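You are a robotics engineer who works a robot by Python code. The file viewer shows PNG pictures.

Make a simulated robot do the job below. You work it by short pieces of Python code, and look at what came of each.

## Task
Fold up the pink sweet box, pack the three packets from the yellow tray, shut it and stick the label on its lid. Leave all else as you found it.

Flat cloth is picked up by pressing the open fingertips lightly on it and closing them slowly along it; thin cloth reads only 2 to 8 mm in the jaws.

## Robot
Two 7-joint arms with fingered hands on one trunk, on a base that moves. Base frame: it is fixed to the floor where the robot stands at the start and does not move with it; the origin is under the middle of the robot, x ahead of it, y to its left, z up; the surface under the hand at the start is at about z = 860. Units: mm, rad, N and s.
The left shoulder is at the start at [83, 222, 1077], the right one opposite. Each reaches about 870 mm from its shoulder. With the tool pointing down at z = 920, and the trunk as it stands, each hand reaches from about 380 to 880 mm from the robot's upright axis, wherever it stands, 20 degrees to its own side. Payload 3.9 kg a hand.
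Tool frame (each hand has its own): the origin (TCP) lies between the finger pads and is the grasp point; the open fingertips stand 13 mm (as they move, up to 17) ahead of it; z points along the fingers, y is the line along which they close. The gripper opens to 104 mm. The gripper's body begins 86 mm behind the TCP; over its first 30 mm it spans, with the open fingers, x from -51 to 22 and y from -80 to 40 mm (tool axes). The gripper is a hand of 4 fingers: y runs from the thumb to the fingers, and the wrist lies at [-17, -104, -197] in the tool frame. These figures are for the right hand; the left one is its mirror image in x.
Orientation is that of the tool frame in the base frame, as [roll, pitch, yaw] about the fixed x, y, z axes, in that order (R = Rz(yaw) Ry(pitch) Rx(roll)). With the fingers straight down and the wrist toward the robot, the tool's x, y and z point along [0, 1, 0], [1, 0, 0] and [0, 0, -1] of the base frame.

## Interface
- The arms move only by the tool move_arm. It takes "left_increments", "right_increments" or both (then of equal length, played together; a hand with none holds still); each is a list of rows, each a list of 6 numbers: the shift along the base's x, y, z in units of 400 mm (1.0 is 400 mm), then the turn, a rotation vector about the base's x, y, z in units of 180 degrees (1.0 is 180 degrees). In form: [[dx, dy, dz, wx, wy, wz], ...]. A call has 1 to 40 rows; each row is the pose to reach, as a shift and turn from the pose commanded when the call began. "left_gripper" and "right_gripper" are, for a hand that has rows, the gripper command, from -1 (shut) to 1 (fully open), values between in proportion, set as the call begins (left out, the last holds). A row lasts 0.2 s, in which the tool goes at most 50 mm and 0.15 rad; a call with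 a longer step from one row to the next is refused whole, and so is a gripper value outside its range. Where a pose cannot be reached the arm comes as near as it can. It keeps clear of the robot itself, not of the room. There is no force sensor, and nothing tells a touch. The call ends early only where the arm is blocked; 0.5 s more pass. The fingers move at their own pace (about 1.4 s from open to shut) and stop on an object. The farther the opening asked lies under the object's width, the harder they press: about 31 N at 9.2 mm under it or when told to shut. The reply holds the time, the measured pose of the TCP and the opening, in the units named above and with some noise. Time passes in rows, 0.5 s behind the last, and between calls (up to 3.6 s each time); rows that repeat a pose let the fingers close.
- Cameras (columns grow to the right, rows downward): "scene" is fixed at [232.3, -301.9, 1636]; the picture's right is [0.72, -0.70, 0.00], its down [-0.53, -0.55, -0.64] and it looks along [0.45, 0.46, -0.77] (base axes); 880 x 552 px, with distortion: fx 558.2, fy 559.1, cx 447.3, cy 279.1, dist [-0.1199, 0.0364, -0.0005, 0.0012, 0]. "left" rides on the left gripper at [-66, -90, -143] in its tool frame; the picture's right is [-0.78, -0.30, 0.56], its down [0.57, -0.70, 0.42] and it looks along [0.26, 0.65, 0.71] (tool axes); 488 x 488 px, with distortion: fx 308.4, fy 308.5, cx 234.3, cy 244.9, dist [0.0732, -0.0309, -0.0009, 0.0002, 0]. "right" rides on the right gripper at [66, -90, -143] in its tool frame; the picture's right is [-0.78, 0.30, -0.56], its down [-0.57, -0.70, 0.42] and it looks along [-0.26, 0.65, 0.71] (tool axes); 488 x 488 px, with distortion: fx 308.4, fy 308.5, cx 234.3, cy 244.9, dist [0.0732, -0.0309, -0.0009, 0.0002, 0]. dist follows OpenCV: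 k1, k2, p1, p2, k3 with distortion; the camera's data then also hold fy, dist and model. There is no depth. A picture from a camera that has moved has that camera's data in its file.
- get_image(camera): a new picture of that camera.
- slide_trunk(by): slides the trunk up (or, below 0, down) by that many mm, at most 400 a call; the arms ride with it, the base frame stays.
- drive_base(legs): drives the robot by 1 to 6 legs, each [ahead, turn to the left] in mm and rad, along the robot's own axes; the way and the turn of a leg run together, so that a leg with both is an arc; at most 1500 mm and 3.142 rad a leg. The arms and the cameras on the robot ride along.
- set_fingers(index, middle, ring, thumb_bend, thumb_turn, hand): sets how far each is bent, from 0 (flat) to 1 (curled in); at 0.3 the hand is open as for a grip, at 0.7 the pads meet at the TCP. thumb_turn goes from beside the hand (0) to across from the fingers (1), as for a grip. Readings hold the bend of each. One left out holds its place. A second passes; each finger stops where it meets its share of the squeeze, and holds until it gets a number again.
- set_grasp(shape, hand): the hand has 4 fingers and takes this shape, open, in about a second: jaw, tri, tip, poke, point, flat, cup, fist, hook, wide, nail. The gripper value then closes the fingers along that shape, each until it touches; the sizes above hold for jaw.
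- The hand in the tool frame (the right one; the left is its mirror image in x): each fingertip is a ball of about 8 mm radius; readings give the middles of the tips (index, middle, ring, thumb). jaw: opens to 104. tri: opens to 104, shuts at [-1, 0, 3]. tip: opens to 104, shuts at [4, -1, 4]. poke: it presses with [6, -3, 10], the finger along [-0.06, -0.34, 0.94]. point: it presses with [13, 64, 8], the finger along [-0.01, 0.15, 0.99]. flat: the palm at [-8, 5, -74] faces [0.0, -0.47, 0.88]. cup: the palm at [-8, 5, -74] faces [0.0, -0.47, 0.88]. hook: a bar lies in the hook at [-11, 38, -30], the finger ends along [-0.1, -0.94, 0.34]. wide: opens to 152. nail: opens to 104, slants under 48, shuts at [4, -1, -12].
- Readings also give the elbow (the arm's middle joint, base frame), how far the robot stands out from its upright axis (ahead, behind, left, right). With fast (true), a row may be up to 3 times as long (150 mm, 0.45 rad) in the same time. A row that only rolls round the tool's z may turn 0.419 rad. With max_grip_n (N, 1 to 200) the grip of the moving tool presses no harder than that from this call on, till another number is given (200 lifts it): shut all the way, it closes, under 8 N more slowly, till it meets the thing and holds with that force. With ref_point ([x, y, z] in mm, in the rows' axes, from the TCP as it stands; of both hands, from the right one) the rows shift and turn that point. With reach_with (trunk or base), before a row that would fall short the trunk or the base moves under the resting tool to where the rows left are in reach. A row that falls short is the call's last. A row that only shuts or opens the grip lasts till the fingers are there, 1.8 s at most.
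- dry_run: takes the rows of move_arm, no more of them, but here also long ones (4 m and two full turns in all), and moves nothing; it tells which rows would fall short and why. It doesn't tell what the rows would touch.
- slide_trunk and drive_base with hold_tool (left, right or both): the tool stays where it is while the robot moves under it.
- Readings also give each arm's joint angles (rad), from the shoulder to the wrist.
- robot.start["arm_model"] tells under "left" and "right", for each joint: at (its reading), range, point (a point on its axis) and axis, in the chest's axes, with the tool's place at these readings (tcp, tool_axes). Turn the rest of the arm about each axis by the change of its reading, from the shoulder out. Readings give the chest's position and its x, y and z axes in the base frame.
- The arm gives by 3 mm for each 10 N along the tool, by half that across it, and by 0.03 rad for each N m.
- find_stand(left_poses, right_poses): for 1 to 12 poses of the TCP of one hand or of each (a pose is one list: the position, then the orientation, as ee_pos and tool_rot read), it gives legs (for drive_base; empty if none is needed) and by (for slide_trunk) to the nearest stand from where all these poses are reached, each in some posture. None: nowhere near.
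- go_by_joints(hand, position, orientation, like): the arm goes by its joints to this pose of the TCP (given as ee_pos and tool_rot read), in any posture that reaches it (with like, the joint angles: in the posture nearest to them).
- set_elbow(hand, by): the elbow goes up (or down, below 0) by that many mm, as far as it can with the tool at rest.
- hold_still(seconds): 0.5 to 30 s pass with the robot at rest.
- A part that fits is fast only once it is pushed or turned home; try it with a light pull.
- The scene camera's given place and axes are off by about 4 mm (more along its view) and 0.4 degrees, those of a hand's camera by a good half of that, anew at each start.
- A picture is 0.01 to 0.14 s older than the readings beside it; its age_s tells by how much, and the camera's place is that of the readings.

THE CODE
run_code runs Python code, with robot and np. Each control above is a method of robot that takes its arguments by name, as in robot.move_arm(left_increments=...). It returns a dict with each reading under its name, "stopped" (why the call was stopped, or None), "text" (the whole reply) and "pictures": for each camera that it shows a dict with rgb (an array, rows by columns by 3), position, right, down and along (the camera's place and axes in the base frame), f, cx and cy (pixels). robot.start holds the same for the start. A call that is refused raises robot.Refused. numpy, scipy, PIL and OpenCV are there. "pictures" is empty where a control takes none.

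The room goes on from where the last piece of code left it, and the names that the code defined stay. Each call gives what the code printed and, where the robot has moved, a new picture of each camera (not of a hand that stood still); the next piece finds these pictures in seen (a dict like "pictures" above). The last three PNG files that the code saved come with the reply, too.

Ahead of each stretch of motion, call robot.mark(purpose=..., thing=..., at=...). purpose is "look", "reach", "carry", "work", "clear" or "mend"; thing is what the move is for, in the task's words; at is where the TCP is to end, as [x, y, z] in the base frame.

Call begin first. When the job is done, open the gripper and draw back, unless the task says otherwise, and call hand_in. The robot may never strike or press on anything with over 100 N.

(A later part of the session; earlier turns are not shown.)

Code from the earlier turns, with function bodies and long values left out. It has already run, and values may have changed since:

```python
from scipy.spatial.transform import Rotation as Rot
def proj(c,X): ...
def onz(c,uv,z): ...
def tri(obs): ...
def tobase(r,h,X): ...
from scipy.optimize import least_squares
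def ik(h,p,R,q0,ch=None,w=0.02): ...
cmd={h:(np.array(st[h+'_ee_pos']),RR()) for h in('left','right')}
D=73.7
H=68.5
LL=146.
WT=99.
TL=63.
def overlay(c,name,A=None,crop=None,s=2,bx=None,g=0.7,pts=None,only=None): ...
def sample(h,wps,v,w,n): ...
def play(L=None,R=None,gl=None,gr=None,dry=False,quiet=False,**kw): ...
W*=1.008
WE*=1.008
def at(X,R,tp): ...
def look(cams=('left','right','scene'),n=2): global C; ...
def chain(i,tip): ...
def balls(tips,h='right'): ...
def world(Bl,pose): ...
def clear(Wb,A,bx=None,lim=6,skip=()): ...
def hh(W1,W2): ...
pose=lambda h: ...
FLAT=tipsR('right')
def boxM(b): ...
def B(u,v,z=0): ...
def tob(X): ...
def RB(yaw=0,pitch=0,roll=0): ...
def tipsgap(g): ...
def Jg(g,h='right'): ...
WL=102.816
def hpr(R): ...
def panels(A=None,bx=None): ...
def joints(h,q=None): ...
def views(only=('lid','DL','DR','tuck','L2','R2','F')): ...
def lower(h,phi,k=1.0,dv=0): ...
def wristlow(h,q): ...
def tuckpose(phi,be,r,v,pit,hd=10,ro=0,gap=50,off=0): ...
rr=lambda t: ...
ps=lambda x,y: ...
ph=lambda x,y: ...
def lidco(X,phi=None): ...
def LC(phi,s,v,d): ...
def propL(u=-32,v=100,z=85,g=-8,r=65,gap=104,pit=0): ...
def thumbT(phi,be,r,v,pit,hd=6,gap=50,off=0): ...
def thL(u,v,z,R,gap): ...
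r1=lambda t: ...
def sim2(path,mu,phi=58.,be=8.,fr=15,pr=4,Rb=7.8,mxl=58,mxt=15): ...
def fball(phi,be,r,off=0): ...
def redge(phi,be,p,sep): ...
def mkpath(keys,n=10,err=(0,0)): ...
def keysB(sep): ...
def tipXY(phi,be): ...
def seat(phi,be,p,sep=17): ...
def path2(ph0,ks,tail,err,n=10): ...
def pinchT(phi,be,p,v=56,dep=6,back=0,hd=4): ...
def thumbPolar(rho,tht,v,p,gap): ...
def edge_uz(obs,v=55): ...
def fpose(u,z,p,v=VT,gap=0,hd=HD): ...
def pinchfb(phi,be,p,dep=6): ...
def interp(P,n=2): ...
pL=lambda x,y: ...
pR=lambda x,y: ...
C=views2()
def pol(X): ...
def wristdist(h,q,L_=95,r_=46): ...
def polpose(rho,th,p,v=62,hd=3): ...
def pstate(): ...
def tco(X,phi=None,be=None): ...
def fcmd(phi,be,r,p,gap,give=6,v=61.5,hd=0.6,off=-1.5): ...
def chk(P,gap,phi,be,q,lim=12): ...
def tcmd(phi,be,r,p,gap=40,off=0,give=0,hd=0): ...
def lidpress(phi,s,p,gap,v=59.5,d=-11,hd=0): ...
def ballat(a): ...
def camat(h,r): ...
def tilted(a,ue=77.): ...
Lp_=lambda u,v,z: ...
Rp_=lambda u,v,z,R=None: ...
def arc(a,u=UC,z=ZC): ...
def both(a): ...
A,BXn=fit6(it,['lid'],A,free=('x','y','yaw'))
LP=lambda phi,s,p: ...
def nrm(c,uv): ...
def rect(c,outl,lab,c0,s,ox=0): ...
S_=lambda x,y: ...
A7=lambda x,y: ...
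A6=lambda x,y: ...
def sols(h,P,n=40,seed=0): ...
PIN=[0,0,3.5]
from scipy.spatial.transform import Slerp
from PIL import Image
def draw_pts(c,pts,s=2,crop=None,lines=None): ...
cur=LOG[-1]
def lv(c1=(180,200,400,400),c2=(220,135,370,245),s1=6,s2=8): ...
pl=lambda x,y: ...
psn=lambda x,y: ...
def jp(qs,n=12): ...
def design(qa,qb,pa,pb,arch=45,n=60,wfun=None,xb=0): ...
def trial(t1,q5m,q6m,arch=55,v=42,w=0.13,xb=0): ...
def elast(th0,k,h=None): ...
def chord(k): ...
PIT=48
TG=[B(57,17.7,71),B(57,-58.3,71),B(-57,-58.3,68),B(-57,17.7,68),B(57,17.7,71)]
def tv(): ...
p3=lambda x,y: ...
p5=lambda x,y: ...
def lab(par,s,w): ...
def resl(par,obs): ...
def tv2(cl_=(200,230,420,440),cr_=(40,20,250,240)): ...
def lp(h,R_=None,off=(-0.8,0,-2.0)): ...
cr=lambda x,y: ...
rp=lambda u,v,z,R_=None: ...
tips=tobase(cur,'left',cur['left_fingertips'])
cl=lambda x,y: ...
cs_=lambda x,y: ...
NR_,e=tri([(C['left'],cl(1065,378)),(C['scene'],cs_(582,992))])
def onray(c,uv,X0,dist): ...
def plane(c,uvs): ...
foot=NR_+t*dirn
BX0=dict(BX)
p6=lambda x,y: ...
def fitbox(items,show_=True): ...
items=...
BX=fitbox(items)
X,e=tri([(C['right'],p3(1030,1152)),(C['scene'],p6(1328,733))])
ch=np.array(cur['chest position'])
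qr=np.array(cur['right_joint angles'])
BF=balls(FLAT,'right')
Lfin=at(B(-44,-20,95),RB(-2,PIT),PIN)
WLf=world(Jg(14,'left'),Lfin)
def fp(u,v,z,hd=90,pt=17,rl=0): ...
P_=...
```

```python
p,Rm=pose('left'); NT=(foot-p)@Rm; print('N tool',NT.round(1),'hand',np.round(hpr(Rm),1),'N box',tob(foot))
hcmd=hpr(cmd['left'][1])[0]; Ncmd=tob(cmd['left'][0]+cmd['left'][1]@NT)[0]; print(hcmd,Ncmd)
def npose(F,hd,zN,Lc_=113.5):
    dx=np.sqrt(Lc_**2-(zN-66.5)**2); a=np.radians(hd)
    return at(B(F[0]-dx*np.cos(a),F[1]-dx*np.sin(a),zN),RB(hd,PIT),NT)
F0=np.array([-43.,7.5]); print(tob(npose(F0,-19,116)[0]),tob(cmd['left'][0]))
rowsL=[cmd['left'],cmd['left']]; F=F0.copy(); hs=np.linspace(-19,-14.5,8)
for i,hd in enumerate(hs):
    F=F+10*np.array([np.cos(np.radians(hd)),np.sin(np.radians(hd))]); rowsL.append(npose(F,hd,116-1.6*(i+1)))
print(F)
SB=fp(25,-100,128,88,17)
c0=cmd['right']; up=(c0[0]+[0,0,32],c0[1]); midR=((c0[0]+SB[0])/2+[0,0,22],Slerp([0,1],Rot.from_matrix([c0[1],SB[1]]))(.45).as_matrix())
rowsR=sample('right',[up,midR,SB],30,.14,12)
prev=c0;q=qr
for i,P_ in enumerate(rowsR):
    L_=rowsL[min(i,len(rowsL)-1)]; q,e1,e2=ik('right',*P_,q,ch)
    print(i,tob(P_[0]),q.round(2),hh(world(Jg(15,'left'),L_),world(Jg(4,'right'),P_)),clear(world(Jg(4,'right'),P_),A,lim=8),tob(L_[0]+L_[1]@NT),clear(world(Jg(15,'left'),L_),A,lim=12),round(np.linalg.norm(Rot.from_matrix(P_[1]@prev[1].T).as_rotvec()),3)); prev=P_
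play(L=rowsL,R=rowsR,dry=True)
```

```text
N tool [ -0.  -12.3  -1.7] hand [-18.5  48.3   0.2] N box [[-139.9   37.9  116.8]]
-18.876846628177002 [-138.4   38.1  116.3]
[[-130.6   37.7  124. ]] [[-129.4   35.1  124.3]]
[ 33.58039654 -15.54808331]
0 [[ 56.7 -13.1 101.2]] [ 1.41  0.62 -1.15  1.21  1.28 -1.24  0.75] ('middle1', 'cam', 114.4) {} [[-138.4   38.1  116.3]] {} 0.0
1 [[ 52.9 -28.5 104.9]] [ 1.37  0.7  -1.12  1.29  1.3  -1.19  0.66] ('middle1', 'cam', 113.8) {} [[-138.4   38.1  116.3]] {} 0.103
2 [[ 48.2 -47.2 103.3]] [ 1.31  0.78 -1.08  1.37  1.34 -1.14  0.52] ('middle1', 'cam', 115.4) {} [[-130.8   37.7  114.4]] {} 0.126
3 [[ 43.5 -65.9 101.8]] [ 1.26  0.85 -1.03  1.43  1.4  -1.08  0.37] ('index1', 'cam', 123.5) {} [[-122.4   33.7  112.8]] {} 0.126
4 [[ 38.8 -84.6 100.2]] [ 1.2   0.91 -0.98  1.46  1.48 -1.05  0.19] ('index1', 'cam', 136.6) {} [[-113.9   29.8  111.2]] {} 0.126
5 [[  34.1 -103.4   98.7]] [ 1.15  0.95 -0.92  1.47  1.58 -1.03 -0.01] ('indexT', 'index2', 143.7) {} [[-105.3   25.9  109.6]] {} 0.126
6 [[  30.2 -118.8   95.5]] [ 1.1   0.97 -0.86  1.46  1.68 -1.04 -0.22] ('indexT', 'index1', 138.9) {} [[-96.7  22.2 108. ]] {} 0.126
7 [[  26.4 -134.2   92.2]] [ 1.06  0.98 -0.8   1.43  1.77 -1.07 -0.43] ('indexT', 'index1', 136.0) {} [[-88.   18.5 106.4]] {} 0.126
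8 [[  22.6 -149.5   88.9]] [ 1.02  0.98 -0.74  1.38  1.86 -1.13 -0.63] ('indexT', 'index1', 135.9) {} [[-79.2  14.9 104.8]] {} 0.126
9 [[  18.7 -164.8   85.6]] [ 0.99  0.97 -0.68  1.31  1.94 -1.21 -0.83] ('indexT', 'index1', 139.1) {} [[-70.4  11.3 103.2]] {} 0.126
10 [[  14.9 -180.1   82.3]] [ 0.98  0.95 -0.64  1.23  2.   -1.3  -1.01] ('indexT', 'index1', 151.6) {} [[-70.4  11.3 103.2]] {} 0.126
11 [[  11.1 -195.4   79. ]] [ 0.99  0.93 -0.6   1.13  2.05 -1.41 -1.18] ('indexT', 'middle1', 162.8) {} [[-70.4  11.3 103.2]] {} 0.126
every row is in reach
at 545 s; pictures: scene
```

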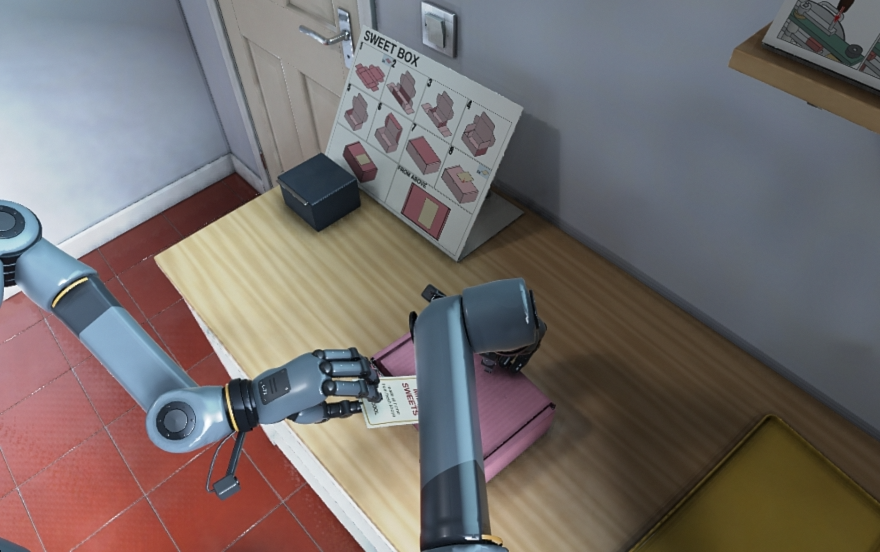

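```python
SB=fp(25,-100,140,88,17); midR=((c0[0]+SB[0])/2+[0,0,22],midR[1])
rowsR=sample('right',[up,midR,SB],30,.14,12)
robot.mark(purpose='mend',thing='label',at=[float(v) for v in rowsL[-1][0]])
play(L=rowsL,R=rowsR)
look(n=4)
def mkTG():
    global TG,LID
    TG=[B(57,17.7,69),B(57,-58.3,69),B(-57,-58.3,66),B(-57,17.7,66),B(57,17.7,69)]
    LID=[B(76,103,69.5),B(76,-103,69.5),B(-70,-103,65.5),B(-70,103,65.5),B(76,103,69.5)]
mkTG()
def tv3(cl_=(170,180,420,430),cr_=(60,100,320,360),cs__=(350,290,570,500)):
    tp=list(tobase(cur,'left',cur['left_fingertips']))
    Image.fromarray(draw_pts(C['left'],tp,s=6,crop=cl_,lines=[TG])).save('a.png')
    Image.fromarray(draw_pts(C['right'],tp,s=6,crop=cr_,lines=[TG,LID])).save('b.png')
    Image.fromarray(draw_pts(C['scene'],tp,s=7,crop=cs__,lines=[TG,LID])).save('s.png')
tv3()
```

```text
t 549.2 stopped None chest [-140.1, 0.5, 1142.7]
left [460.7, -15.7, 972.4] err [ 0.7  1.  -1.2] [0.    0.003 0.001] gap 18.6 jaw q [1.29, 0.98, -1.7, 2.04, -0.45, -1.07, 2.05]
    tips [[-8.2, 13.9, 3.8], [10.7, 15.1, 3.7], [30.6, 14.2, 1.3], [-0.8, -18.9, 2.3]] bend [0.65, 0.65, 0.65, 0.61, 1.0]
    base [[469.5, -27.4, 980.2], [476.4, -9.8, 981.1], [480.7, 9.7, 982.0], [450.1, -12.8, 956.9]]
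right [513.9, -227.3, 953.7] err [-1.  -0.8  0.3] [-0.002 -0.001 -0.005] gap 4.4 jaw q [0.99, 0.96, -0.61, 1.18, 2.07, -1.4, -1.16]
    tips [[7.6, 9.6, 3.5], [-11.2, 10.1, 4.1], [-29.8, 10.2, 0.0], [0.4, -11.2, 2.8]] bend [0.68, 0.68, 0.69, 0.68, 1.0]
    base [[507.6, -216.2, 953.1], [526.4, -217.9, 952.7], [544.7, -221.3, 956.7], [512.3, -237.1, 947.8]]
at 549 s; pictures: scene, right, left, a.png, b.png, s.png
```

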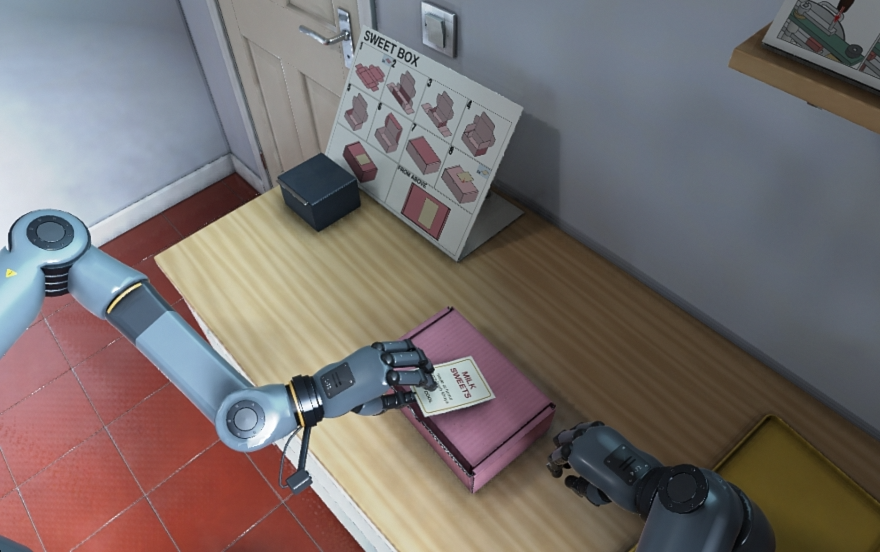

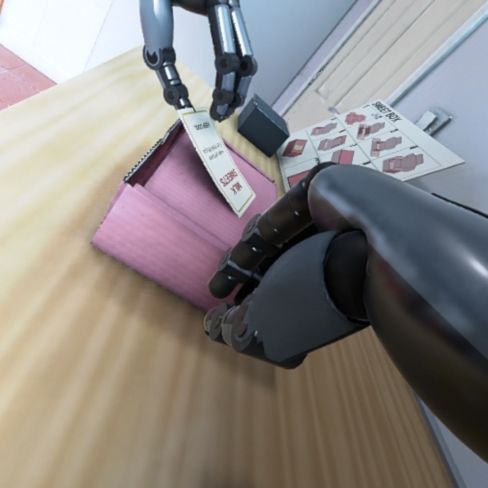

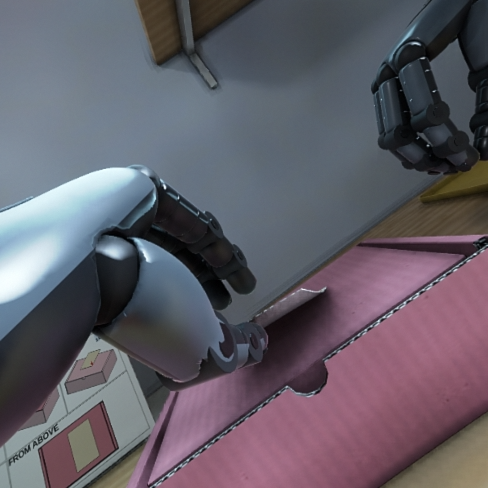

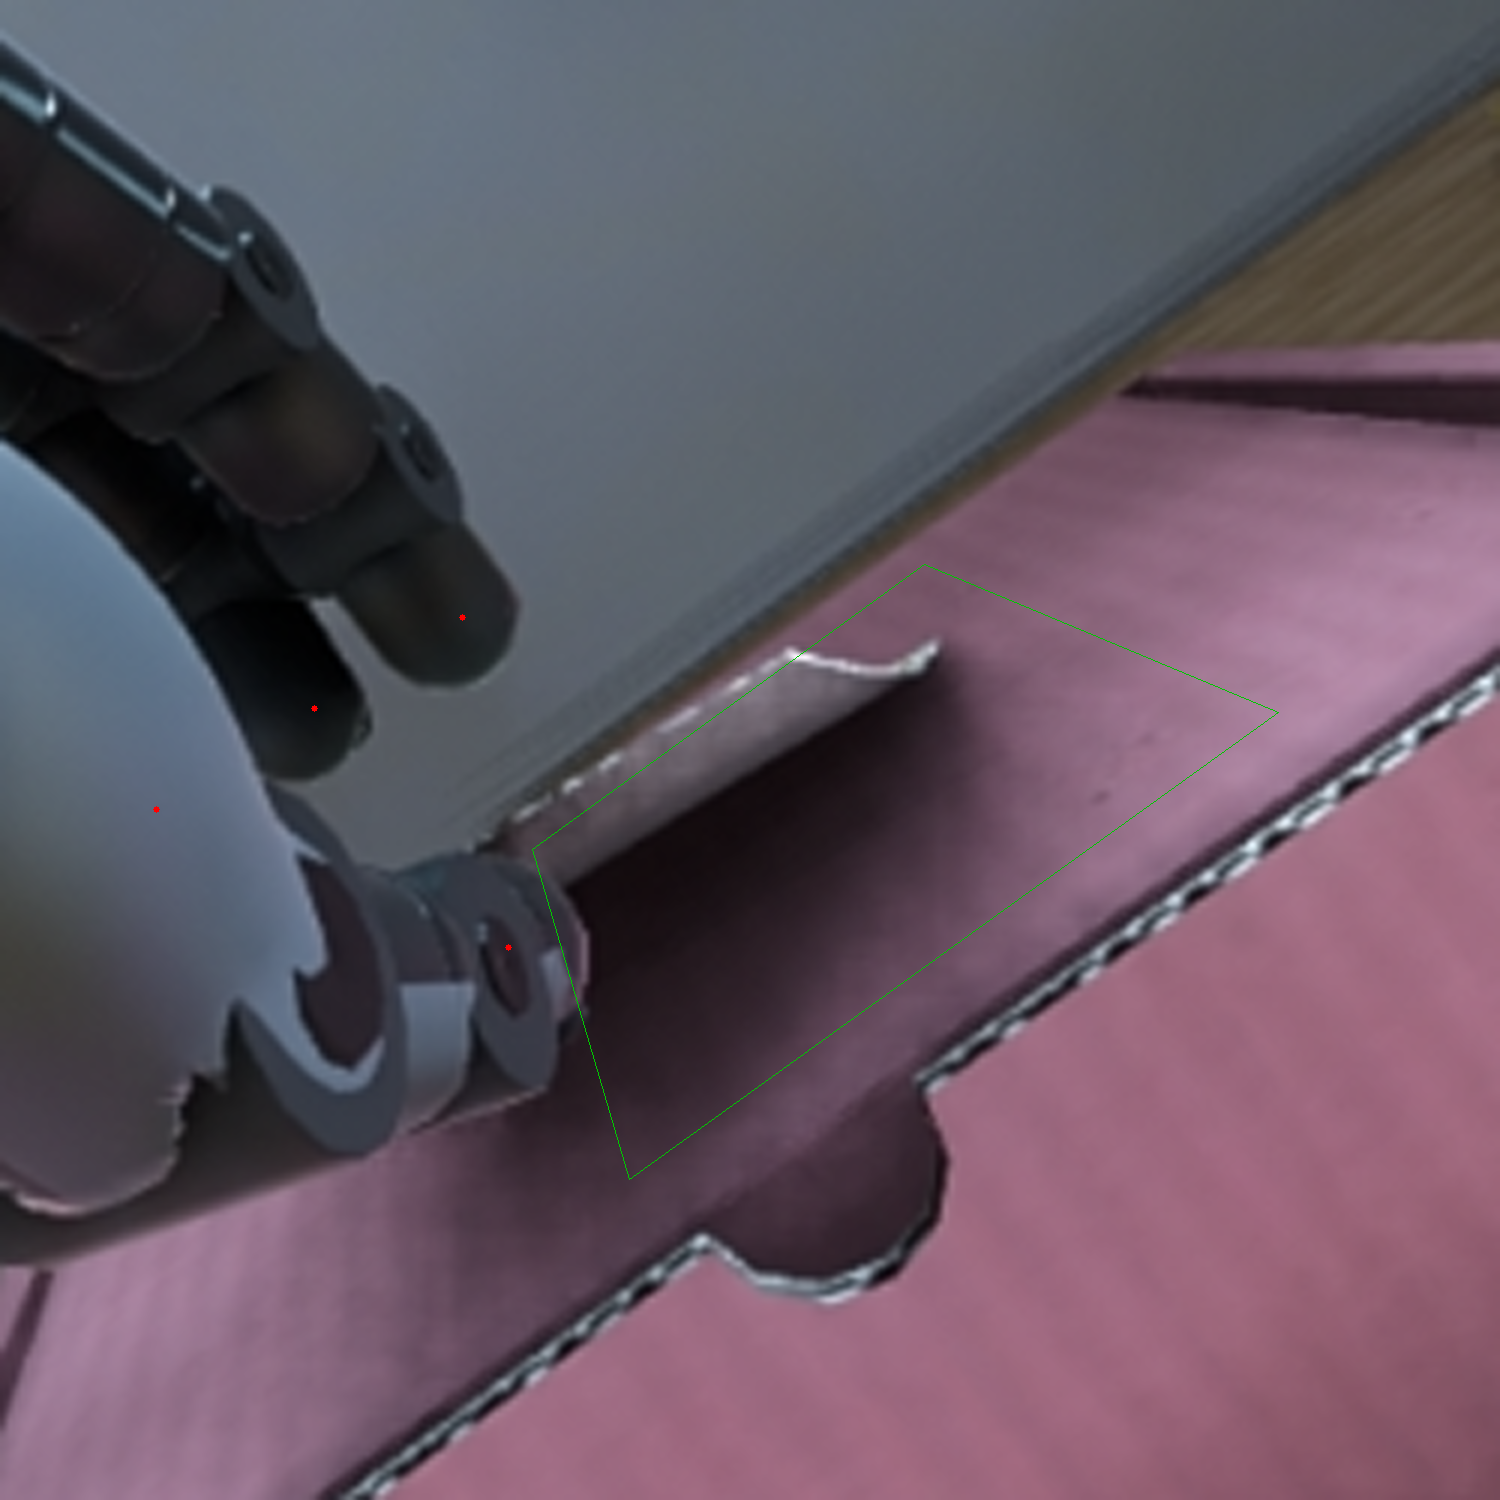

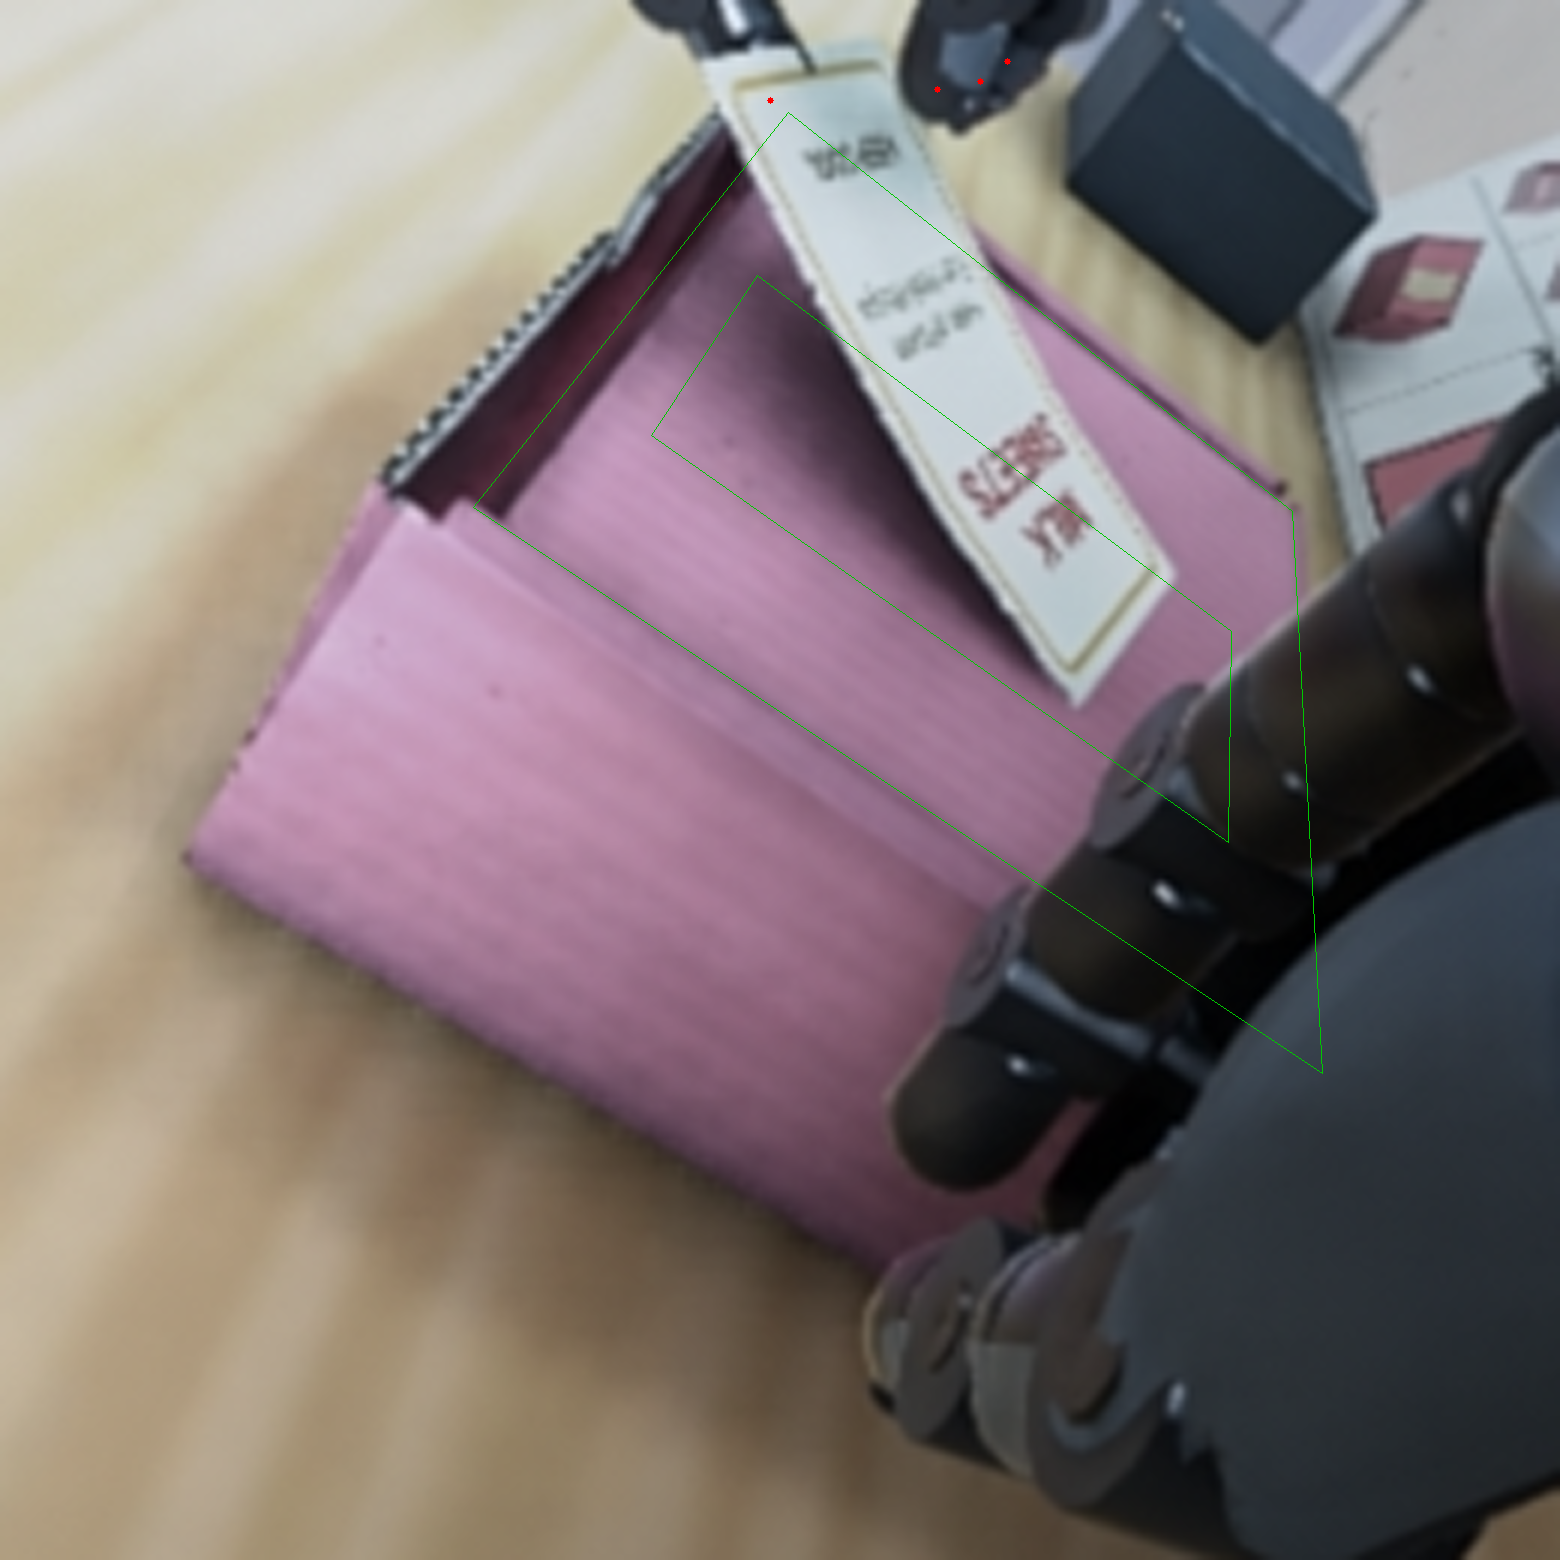

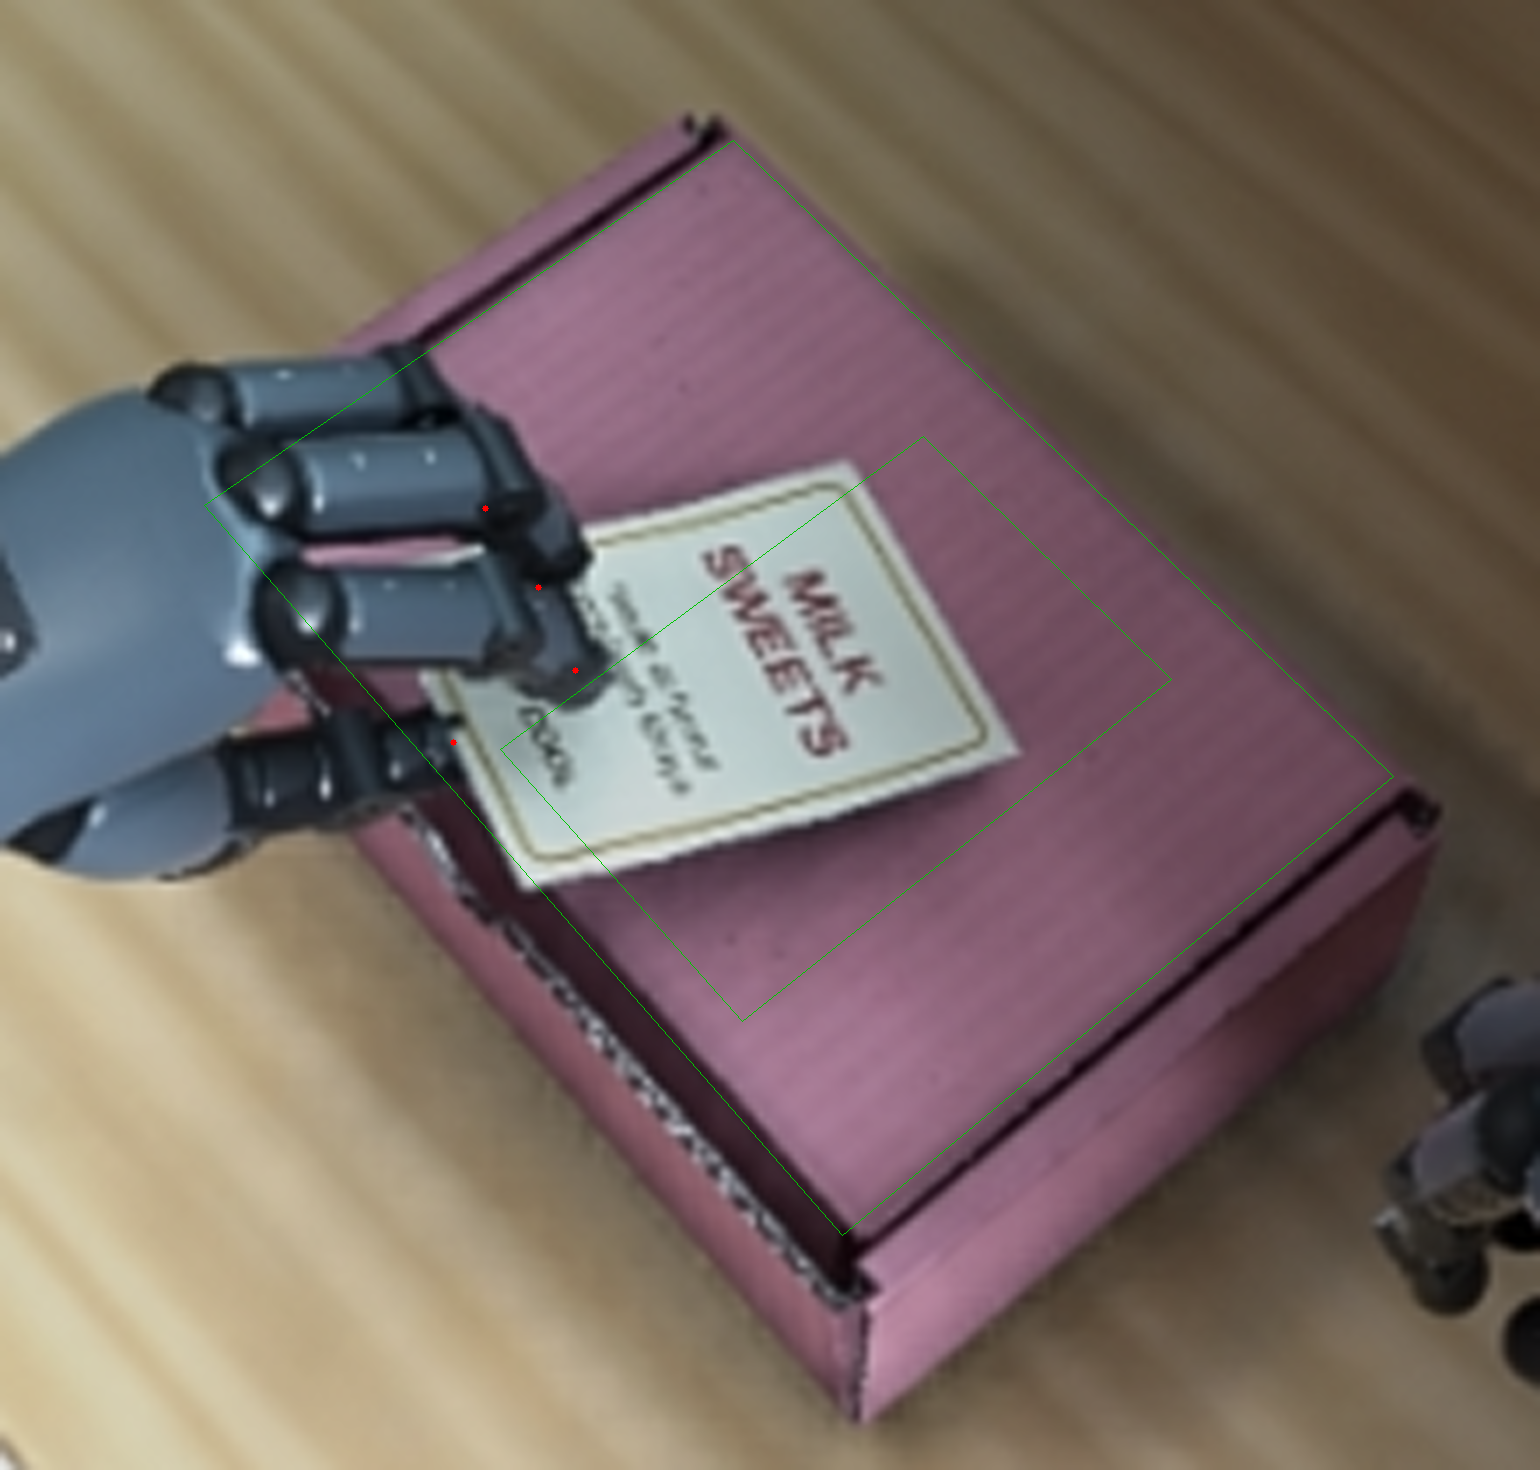

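```python
print(dict(D=D,W=W,WE=WE,H=H,WL=WL,LL=LL,WT=WT,TL=TL))
cl=lambda x,y:((x+.5)/6-.5+170,(y+.5)/6-.5+180); cr=lambda x,y:((x+.5)/6-.5+60,(y+.5)/6-.5+100); cs_=lambda x,y:((x+.5)/7-.5+350,(y+.5)/7-.5+290)
T=lambda *o:(lambda r:(tob(r[0])[0].tolist(),r[1]))(tri(list(o)))
print('NR',T((C['left'],cl(788,652)),(C['right'],cr(697,62)),(C['scene'],cs_(523,891))))
print('FR',T((C['left'],cl(940,640)),(C['right'],cr(1077,708)),(C['scene'],cs_(1022,753))))
print('FL',T((C['right'],cr(1175,575)),(C['scene'],cs_(851,459))))
print('lid far left',T((C['right'],cr(1298,507)),(C['scene'],cs_(722,140))))
print('front wall top right',T((C['right'],cr(380,480)),(C['scene'],cs_(850,1303))))
print('bottom front right',T((C['right'],cr(188,860)),(C['scene'],cs_(860,1425))))
n1,d1=plane(C['right'],[cr(505,515),cr(680,300)]); n2,d2=plane(C['scene'],[cs_(845,1232),cs_(580,915)]); n3,d3=plane(C['left'],[cl(720,1215),cl(905,1085)])
M,t0=boxM(BX)
for v in(-80,0):
    Am=np.array([n1,n2,n3,M[:,1]]); b=np.array([d1,d2,d3,M[:,1]@t0+v]); X=np.linalg.lstsq(Am,b,rcond=None)[0]; print('lid front',tob(X),(Am@X-b).round(1))
print('thumb',tob(tobase(cur,'left',cur['left_fingertips'])[3]))
P_=panels(A,BX)
for k in('tuck','DR'): print(k,tob(P_[k]).tolist())
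Image.fromarray(draw_pts(C['right'],[],s=14,crop=(130,40,260,150))).save('b.png')
```

```text
{'D': 73.7, 'W': 115.416, 'WE': 111.5856, 'H': 68.5, 'WL': 102.816, 'LL': 146.0, 'WT': 99.0, 'TL': 63.0}
NR ([-82.1, -23.6, 103.0], [1.0, 0.5, 1.3])
FR ([23.8, -49.4, 67.2], [0.9, 0.6, 1.2])
FL ([41.7, 23.1, 68.9], [0.2, 0.2])
lid far left ([75.3, 104.3, 70.2], [1.5, 1.5])
front wall top right ([-79.2, -115.0, 69.0], [0.7, 0.7])
bottom front right ([-74.6, -117.0, -0.1], [0.4, 0.4])
lid front [[-66.9 -80.   61.1]] [-0.5  0.6  0.2  0. ]
lid front [[-65.3   0.   61.8]] [-0.2  0.2  0.1  0. ]
thumb [[-71.5  12.   94.5]]
tuck [[-69.5, -99.0, 68.4], [-69.5, 99.0, 68.4], [-71.0, 97.5, 25.5], [-71.5, 92.0, 11.5], [-71.7, 78.0, 5.5], [-71.7, -78.0, 5.5], [-71.5, -92.0, 11.5], [-71.0, -97.5, 25.5]]
DR [[74.0, -102.8, 68.4], [69.5, -103.7, 54.5], [55.5, -104.8, 37.5], [34.5, -105.8, 21.5], [10.5, -106.6, 9.1], [-42.5, -106.6, 9.1], [-62.5, -102.8, 68.4]]
at 549 s; pictures: b.png
```

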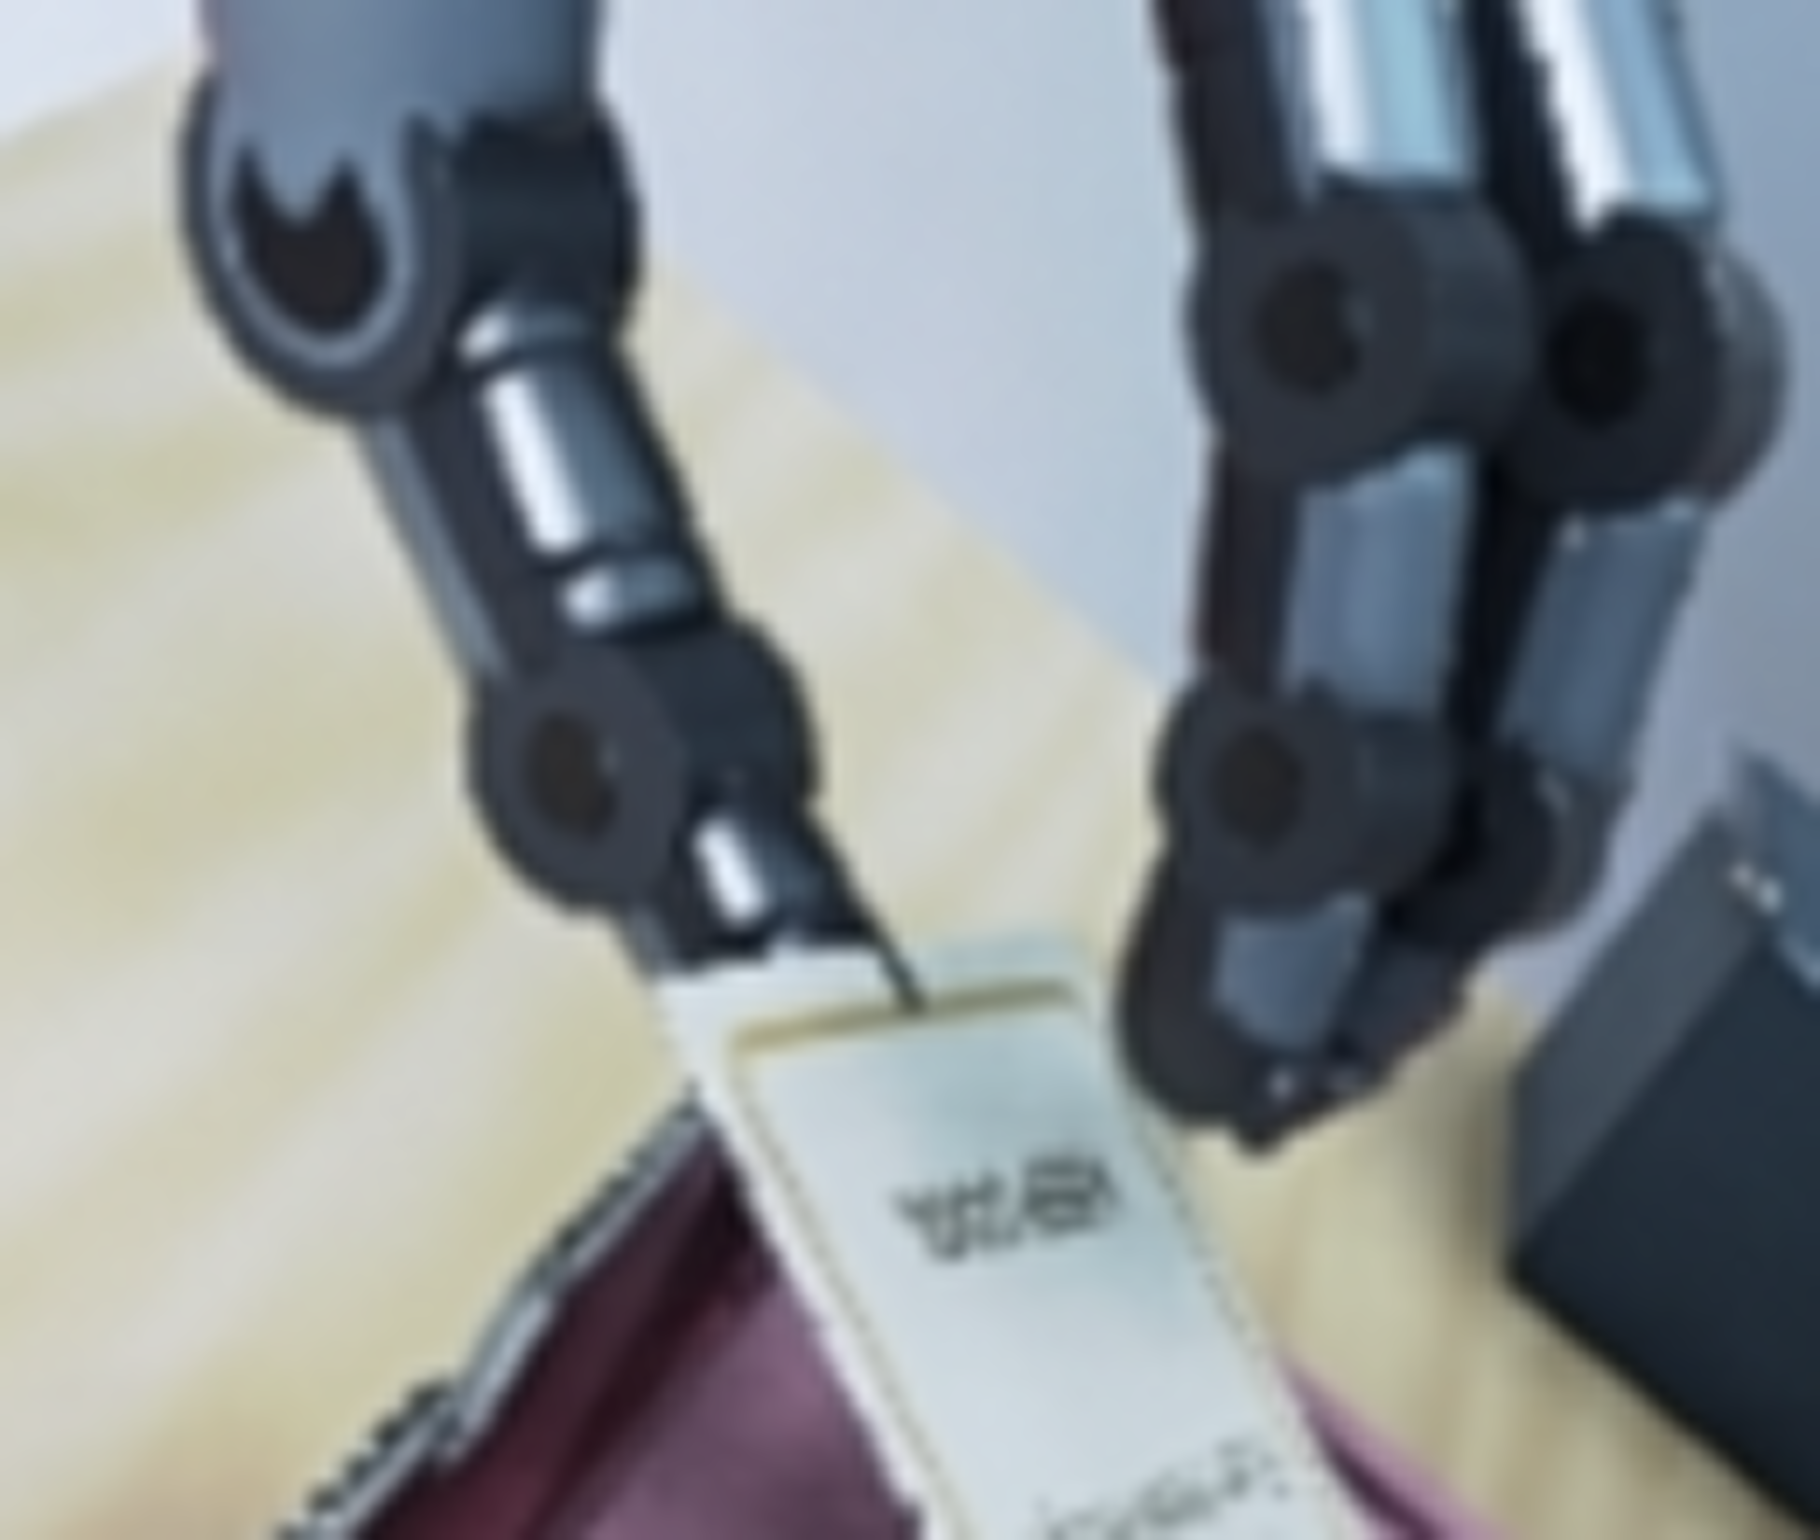

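```python
def npose(F,hd,zN,Lc_=114.0):
    dx=np.sqrt(Lc_**2-(zN-68.5)**2); a=np.radians(hd)
    return at(B(F[0]-dx*np.cos(a),F[1]-dx*np.sin(a),zN),RB(hd,PIT),NT)
rowsL=[npose((41,-15.5),-14.5,101),npose((49.5,-17.8),-14.5,99),npose((55.5,-19.6),-13,97),npose((57.3,-20.3),-9.5,95),npose((57.5,-20.3),-6,93.5),npose((57.5,-20.3),-3,92.5),npose((57.5,-20.3),-0.5,92)]
print(tob(cmd['left'][0]+cmd['left'][1]@NT))
for P_ in rowsL: print(tob(P_[0]+P_[1]@NT),clear(world(Jg(15,'left'),P_),A,lim=12))
robot.mark(purpose='mend',thing='label',at=[float(v) for v in rowsL[-1][0]])
play(L=rowsL)
look(n=4); tv3(cr_=(90,60,320,290))
```

```text
[[-70.4  11.3 103.2]]
[[-64.8  11.9 101. ]] {}
[[-56.8   9.7  99. ]] {}
[[-52.1   5.2  97. ]] {}
[[-52.1  -2.   95. ]] {'lid': ('thumbT', 11.0)}
[[-53.1  -8.7  93.5]] {'lid': ('thumbT', 9.5), 'tuck': ('thumb2', 10.8)}
[[-53.8 -14.5  92.5]] {'F': ('thumb2', 11.3), 'lid': ('thumbT', 8.5), 'tuck': ('thumb2', 9.7)}
[[-54.  -19.3  92. ]] {'F': ('thumb2', 10.8), 'lid': ('thumbT', 8.0), 'tuck': ('thumb2', 9.2)}
t 551.1 stopped None chest [-138.8, -0.4, 1141.0]
left [474.5, -46.5, 961.2] err [ 0.3 -0.1 -1.2] [-0.    -0.002 -0.001] gap 15.4 jaw q [1.31, 0.7, -1.69, 1.9, -0.27, -1.42, 1.99]
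    tips [[-8.2, 13.9, 3.8], [10.7, 15.1, 3.7], [30.6, 14.2, 1.3], [-0.4, -18.3, 3.3]] bend [0.65, 0.65, 0.65, 0.64, 1.0]
    base [[485.8, -55.8, 969.0], [488.3, -37.0, 970.0], [487.8, -17.0, 970.9], [464.7, -46.0, 945.4]]
at 551 s; pictures: scene, left, a.png, b.png, s.png
```

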